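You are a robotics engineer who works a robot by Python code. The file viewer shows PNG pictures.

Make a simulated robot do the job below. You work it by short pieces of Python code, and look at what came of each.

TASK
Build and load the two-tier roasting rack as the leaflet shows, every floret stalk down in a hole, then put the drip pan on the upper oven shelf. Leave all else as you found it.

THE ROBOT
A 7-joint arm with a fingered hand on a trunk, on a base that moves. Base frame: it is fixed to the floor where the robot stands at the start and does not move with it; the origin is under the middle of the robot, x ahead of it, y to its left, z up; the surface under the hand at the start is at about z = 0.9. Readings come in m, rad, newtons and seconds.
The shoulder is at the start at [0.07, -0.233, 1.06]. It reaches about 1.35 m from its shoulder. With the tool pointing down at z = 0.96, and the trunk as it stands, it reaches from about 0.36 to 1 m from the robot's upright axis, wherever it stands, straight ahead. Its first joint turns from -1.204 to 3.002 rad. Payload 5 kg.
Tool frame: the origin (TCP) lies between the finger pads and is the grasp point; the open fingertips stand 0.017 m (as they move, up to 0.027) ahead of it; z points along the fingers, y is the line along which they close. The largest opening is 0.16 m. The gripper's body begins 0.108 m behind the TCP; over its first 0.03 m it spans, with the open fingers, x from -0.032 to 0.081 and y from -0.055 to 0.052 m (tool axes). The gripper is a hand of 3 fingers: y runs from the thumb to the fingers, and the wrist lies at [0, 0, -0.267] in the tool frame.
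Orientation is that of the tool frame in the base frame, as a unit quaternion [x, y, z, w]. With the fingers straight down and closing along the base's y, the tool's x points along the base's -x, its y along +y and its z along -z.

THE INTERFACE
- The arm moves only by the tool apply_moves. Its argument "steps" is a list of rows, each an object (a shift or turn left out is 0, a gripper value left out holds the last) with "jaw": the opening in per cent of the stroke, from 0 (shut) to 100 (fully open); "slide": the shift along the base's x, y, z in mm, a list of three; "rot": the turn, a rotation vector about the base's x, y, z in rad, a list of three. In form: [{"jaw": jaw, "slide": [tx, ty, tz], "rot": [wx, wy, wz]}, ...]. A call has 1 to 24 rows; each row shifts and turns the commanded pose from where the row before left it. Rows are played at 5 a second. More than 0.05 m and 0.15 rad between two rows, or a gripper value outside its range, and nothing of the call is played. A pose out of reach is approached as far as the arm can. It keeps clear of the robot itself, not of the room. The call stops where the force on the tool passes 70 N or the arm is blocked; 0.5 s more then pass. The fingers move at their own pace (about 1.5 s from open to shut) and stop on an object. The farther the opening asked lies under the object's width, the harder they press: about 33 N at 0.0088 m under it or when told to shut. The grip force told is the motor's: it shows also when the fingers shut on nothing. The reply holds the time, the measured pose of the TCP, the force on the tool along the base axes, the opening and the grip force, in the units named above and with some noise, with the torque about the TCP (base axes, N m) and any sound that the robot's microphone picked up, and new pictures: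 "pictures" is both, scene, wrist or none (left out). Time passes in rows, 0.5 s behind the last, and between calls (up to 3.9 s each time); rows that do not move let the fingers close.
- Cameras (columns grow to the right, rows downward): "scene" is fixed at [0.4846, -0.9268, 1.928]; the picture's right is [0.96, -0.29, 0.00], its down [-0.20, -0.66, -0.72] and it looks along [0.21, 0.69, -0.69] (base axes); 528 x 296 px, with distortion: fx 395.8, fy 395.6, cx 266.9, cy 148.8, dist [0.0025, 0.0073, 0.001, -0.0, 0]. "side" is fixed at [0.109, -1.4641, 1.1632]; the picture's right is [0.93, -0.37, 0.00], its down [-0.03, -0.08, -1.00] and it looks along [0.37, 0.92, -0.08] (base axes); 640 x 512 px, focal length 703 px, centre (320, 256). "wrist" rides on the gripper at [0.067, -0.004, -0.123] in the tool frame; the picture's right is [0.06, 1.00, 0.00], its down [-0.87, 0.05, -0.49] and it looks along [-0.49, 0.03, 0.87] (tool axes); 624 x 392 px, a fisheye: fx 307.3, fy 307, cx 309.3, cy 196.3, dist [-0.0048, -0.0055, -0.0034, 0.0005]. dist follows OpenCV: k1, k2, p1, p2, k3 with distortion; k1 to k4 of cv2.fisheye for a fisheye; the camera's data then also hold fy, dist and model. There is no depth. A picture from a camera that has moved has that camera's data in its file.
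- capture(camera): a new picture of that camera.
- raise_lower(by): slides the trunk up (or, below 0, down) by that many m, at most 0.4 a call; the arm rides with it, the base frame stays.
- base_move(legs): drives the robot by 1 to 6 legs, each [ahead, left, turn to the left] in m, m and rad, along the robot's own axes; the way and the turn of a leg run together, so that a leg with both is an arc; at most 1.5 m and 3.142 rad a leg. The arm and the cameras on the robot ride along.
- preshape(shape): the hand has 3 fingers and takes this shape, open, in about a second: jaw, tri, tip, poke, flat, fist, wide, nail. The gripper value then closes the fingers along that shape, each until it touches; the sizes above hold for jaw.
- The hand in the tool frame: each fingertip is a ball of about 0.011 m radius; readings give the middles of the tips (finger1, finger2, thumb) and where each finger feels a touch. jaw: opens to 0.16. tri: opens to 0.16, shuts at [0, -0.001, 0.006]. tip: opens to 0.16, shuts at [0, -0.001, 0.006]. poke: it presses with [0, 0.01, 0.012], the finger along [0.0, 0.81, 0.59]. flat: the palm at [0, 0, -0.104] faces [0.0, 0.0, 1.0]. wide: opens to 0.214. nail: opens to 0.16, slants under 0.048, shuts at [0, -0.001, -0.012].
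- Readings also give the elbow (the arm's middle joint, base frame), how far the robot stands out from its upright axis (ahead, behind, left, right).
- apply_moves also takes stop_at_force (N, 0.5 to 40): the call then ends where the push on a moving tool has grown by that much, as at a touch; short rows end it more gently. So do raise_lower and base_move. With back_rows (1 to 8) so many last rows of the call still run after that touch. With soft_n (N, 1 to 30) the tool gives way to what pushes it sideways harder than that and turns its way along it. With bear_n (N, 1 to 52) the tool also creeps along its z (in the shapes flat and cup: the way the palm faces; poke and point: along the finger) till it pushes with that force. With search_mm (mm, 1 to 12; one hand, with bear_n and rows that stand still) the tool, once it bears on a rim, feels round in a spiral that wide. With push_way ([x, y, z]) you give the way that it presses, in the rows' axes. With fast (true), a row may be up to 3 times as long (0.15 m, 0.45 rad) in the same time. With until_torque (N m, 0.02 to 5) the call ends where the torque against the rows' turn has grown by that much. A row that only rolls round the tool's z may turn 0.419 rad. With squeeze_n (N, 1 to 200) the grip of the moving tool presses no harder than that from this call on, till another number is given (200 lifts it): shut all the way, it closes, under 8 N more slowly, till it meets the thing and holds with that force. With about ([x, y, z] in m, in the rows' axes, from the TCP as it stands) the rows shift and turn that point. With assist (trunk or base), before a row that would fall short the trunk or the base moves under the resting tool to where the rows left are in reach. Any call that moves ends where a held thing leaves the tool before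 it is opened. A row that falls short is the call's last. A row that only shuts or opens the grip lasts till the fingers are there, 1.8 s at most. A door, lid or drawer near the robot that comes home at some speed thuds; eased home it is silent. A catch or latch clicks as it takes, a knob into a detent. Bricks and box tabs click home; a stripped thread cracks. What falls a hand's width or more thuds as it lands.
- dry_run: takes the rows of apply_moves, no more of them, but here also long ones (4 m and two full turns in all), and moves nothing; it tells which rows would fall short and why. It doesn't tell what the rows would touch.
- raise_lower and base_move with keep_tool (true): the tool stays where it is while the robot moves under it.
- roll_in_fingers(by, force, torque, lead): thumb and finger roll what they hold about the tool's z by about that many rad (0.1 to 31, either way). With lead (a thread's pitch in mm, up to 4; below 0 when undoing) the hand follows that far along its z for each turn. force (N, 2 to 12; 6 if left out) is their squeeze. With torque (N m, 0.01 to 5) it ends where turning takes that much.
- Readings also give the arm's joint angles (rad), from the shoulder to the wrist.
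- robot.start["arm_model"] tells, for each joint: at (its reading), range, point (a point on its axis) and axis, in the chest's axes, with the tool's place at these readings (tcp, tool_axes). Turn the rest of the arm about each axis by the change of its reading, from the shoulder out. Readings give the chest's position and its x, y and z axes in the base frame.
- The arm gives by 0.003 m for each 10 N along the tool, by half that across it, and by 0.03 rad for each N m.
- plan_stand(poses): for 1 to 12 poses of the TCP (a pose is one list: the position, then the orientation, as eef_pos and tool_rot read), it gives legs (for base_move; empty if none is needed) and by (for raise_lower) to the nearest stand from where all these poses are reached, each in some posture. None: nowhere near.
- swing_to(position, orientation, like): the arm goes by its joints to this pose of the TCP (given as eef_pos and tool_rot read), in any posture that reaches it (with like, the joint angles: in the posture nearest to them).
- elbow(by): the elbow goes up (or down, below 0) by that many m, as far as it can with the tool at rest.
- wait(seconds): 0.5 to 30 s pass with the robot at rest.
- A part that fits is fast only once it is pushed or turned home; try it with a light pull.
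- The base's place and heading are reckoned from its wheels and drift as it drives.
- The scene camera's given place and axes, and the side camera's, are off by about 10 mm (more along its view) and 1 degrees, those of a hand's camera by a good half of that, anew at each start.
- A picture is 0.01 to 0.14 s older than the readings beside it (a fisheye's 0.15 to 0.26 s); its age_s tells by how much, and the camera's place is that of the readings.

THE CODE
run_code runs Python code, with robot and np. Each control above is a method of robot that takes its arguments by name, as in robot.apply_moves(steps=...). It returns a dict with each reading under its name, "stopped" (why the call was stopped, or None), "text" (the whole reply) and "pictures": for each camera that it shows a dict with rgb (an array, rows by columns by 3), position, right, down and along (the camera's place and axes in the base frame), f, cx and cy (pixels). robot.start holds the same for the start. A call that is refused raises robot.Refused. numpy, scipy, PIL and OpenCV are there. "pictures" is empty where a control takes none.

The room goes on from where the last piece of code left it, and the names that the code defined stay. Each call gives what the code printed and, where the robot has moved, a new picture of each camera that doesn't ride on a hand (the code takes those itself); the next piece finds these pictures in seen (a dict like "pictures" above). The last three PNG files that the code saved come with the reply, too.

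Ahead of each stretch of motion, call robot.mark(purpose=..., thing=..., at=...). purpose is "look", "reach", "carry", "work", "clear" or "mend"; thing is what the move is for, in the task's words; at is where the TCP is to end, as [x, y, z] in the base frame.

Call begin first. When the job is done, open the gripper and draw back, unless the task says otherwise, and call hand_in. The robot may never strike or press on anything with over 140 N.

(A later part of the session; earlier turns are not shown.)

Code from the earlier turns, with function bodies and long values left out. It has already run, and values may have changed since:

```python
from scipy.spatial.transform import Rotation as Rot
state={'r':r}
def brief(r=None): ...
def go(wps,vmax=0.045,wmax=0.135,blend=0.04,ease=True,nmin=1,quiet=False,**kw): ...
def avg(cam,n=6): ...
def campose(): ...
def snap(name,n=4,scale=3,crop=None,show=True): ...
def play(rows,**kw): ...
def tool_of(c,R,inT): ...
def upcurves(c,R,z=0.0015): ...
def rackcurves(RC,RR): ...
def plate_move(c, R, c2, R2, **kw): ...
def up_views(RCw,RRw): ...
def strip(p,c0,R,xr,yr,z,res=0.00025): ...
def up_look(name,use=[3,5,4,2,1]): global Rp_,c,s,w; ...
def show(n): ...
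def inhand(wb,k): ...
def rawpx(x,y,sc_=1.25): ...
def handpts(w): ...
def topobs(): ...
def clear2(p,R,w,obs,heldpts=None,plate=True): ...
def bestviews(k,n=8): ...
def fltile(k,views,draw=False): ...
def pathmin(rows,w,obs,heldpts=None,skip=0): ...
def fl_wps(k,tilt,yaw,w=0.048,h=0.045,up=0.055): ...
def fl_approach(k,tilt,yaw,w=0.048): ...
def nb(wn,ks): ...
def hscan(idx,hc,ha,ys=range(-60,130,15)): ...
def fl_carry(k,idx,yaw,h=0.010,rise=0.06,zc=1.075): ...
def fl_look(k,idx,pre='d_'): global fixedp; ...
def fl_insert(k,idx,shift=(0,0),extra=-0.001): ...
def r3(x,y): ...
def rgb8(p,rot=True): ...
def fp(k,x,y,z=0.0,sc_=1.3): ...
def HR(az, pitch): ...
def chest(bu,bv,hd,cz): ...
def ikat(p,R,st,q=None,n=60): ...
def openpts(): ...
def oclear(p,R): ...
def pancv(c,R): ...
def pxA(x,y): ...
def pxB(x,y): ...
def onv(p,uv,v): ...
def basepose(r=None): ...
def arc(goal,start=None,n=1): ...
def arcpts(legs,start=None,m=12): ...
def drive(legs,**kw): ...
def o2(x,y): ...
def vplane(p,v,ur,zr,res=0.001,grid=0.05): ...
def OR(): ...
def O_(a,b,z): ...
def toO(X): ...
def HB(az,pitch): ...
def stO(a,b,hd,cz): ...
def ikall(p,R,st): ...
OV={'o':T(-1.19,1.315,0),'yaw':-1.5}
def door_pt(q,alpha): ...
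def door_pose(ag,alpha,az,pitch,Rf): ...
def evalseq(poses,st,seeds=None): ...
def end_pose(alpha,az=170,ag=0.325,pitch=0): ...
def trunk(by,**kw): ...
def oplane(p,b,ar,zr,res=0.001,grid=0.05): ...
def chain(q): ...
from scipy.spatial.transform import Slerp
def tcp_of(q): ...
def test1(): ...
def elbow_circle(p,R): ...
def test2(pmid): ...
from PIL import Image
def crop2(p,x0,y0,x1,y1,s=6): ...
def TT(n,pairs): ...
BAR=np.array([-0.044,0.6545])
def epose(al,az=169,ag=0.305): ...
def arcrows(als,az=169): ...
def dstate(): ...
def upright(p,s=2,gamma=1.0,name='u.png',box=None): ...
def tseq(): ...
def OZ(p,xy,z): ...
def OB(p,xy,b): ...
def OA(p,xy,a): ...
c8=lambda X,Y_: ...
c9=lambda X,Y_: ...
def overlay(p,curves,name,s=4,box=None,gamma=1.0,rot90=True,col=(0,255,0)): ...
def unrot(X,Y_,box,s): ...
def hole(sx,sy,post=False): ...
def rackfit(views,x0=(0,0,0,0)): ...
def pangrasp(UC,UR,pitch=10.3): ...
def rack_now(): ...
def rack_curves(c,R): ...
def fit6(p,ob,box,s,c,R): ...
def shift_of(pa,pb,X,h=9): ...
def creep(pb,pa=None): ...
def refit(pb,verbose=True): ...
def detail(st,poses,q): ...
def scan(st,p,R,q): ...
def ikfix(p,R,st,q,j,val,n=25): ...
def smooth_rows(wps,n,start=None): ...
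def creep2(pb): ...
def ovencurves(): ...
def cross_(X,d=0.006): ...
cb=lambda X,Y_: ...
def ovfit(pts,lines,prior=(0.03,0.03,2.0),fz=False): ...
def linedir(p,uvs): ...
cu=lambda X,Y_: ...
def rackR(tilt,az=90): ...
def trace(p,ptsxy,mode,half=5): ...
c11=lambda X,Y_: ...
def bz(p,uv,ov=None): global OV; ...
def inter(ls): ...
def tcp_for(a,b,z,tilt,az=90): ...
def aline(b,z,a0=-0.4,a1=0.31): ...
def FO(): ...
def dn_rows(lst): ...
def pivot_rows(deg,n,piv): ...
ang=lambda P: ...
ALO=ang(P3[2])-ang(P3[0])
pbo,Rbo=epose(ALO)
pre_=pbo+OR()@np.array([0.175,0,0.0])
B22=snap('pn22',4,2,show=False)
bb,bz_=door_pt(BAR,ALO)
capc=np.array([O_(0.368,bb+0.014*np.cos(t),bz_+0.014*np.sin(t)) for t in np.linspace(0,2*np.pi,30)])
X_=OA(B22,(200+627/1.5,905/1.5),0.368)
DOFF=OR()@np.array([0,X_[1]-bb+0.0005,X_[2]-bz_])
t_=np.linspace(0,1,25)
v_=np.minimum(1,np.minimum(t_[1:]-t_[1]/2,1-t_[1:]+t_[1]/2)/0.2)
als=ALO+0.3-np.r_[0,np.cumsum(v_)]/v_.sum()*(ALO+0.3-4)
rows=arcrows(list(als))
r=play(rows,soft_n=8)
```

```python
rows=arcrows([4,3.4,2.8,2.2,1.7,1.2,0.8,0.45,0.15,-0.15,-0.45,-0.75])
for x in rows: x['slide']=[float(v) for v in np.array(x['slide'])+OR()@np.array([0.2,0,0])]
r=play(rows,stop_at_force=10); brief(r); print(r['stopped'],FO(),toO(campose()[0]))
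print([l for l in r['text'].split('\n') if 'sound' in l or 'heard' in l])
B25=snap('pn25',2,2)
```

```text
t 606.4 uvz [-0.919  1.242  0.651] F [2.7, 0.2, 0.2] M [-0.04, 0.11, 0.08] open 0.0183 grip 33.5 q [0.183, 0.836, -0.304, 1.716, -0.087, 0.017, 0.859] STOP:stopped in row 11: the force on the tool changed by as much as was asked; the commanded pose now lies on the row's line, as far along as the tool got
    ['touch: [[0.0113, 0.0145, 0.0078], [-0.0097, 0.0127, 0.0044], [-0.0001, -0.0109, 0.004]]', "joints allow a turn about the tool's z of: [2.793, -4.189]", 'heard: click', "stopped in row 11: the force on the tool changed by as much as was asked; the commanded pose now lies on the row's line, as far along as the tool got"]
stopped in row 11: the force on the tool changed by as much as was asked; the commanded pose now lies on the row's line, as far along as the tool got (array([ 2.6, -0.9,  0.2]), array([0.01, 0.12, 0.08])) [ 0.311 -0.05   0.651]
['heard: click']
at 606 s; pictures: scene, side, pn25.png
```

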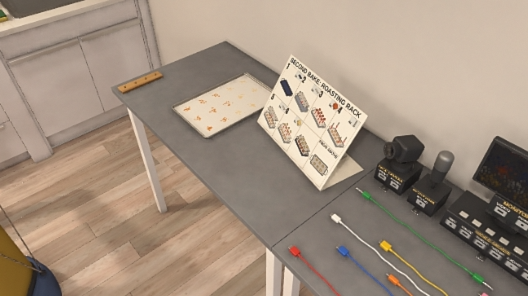

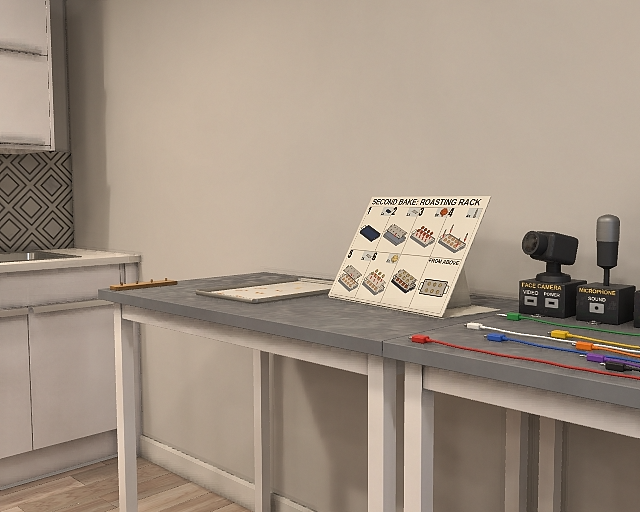

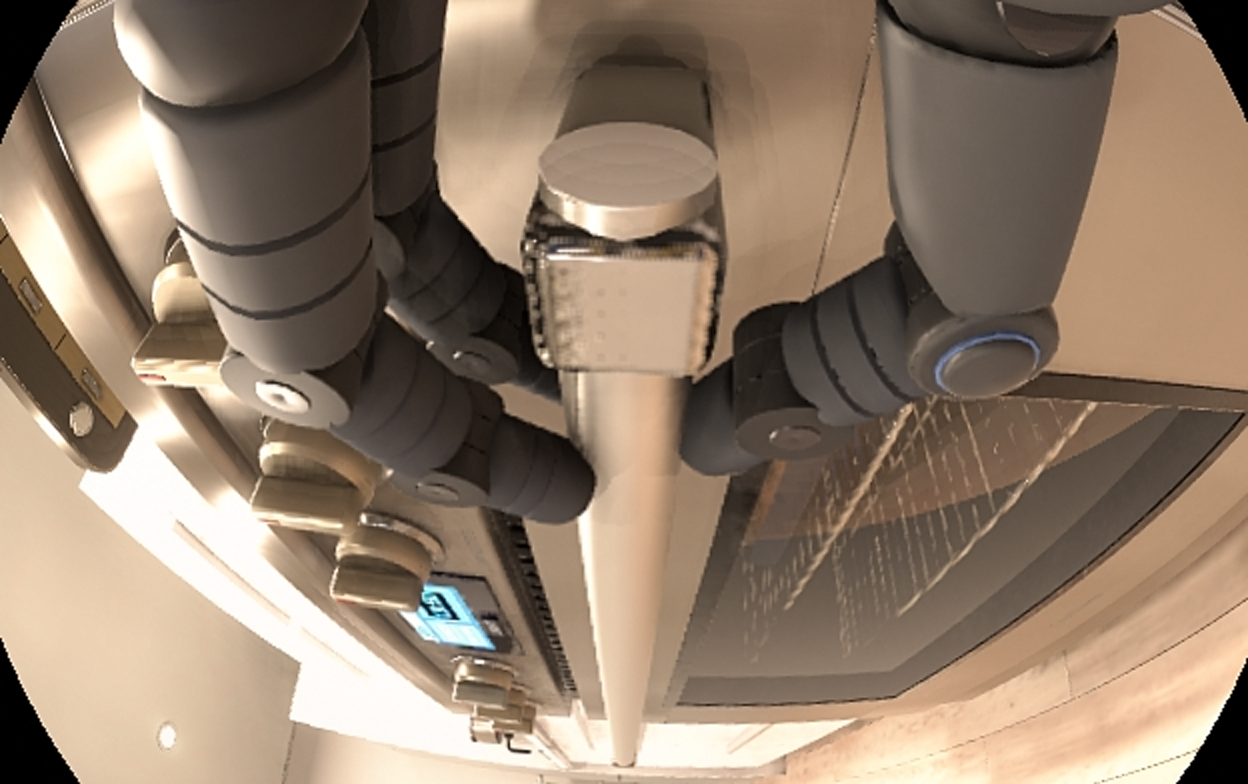

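```python
pc_,Rc_=state['cmd']
fin=O_(0.42,-0.38,0.66)
robot.mark(purpose='clear',thing='oven door',at=[float(x) for x in fin])
r=play([{'jaw':0.068/0.0016}]); state['jaw']=0.068; brief(r)
r=go([(pc_+OR()@np.array([0.0,-0.10,0.0]),Rc_,0.068),(fin,HB(165+OV['yaw'],0),0.16)],vmax=0.04,blend=0.04)
print(r['stopped'],FO())
```

```text
t 607.8 uvz [-0.921  1.243  0.65 ] F [-0.9, 0.9, 0.0] M [0.01, 0.01, 0.02] open 0.0679 grip 0.0 q [0.187, 0.834, -0.305, 1.714, -0.089, 0.014, 0.857] 
    ['mean force: [1.62, 0.34, 0.12]', "joints allow a turn about the tool's z of: [2.793, -4.189]"]
t 610.4 uvz [-0.81   0.916  0.66 ] F [0.2, 0.0, -0.4] M [-0.01, 0.05, -0.01] open 0.16 grip 0.1 q [-0.26, 0.661, -0.386, 2.327, 0.286, -0.347, 0.393] 
    ["joints allow a turn about the tool's z of: [2.618, -3.316]"]
    err mm [-0.7  2.4  0.2] deg [-0.2  -0.36 -0.27] rows 11
None (array([ 0.2, -0.1, -0.4]), array([ 0.01,  0.05, -0.01]))
at 610 s; pictures: scene, side
```

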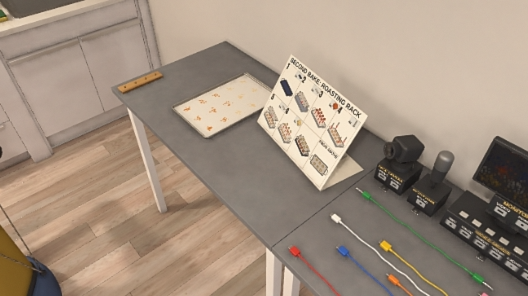

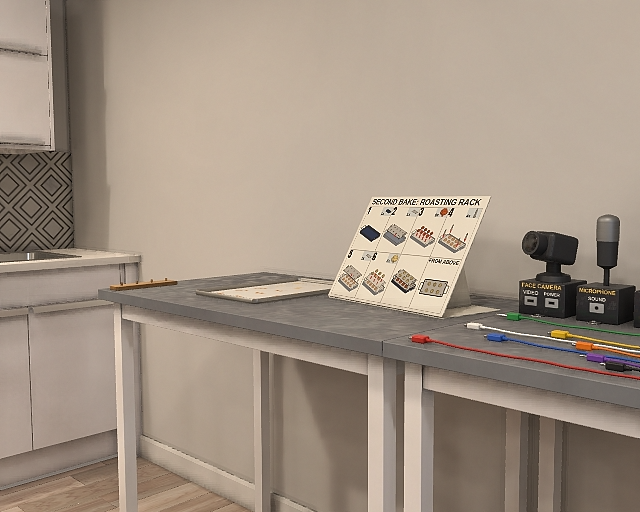

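```python
B26=snap('pn26',10,2,show=False)
overlay(B26,[aline(BAR[0]-0.004,BAR[1],-0.41,0.368)]+ovencurves()[3:],'o.png',3,None,gamma=0.75,rot90=True);
print(robot.wait(seconds=0.5)['text'][:300])
S0=robot.start['pictures']['scene']['rgb']; S2=avg('scene',4)['rgb']
W=np.vstack([np.clip(S0,0,255).astype(np.uint8),np.clip(S2,0,255).astype(np.uint8)])
Image.fromarray(W).resize((W.shape[1]*2,W.shape[0]*2),Image.BICUBIC).save('s.png')
```

```text
time_s: 610.9
eef_pos: [-1.1093, 0.5121, 0.6616]
tool_rot: [0.537, -0.464, -0.458, 0.535]
wrist_force: [-0.6, -0.4, 0.8]
mean force: [0.13, -0.14, 0.35]
moment: [-0.01, 0.03, 0.0]
opening: 0.1594
grip_force: 0.1
shape: jaw
fingertips: [[0.0146, 0.0908, 0.0062], [-0.0147, 0.0911, 0.0061], [0.001, -0.
at 611 s; pictures: scene, side, o.png, s.png
```

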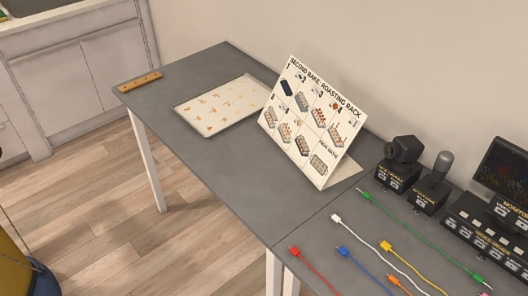

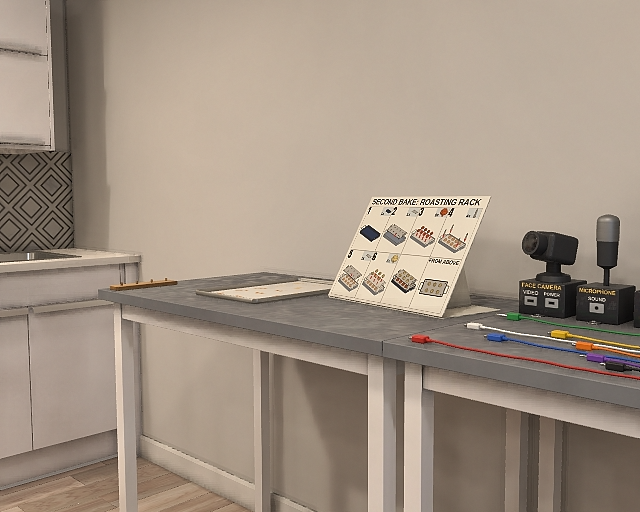

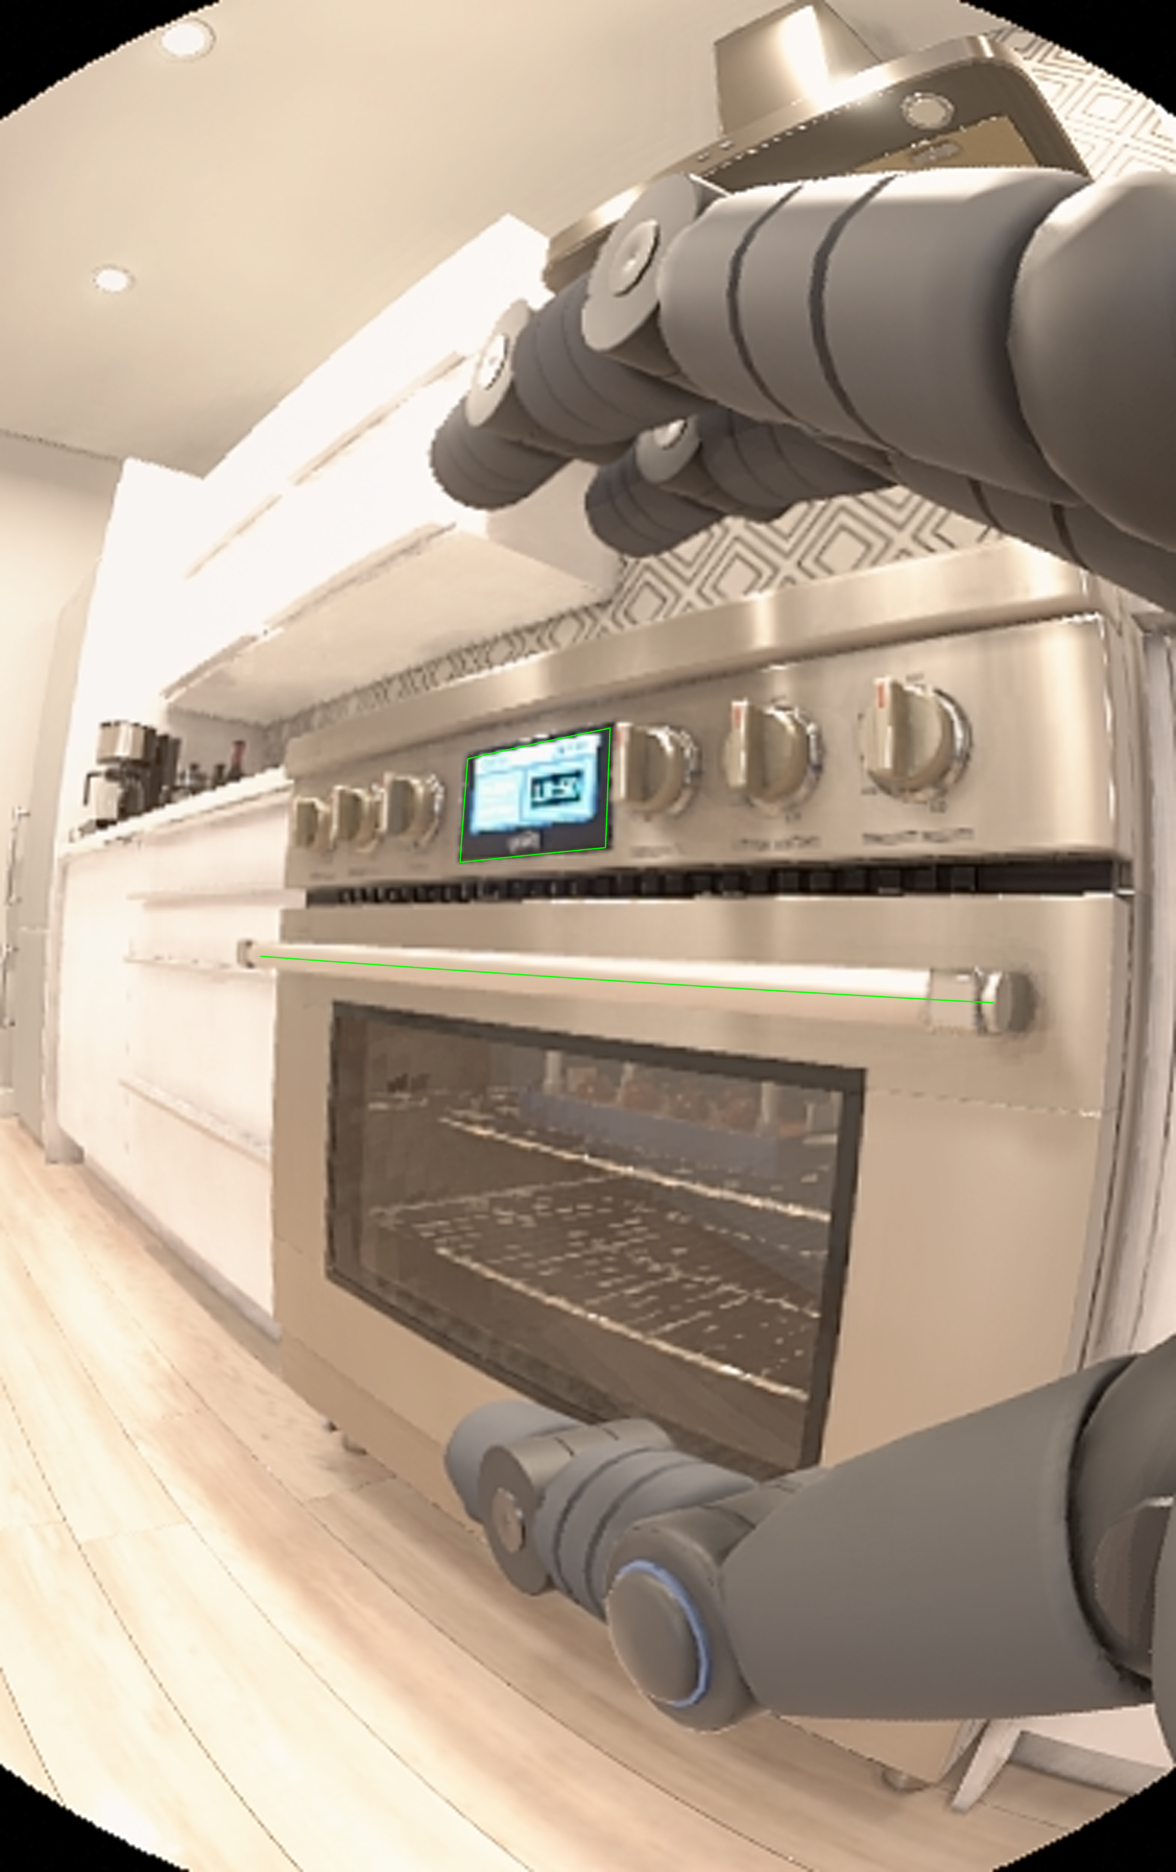

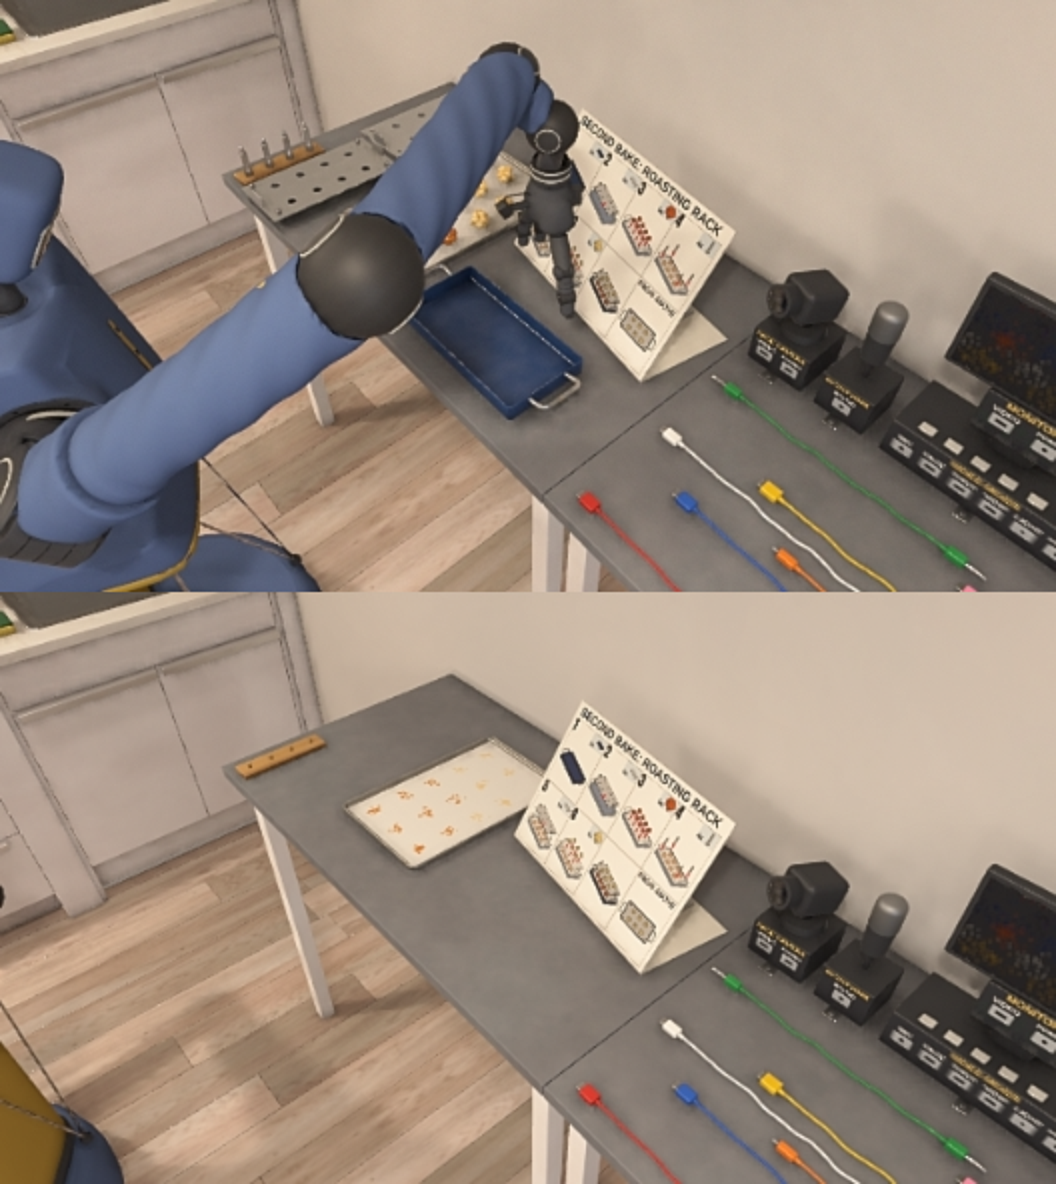

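Request:
hand_in()

```text
Handed in.
```

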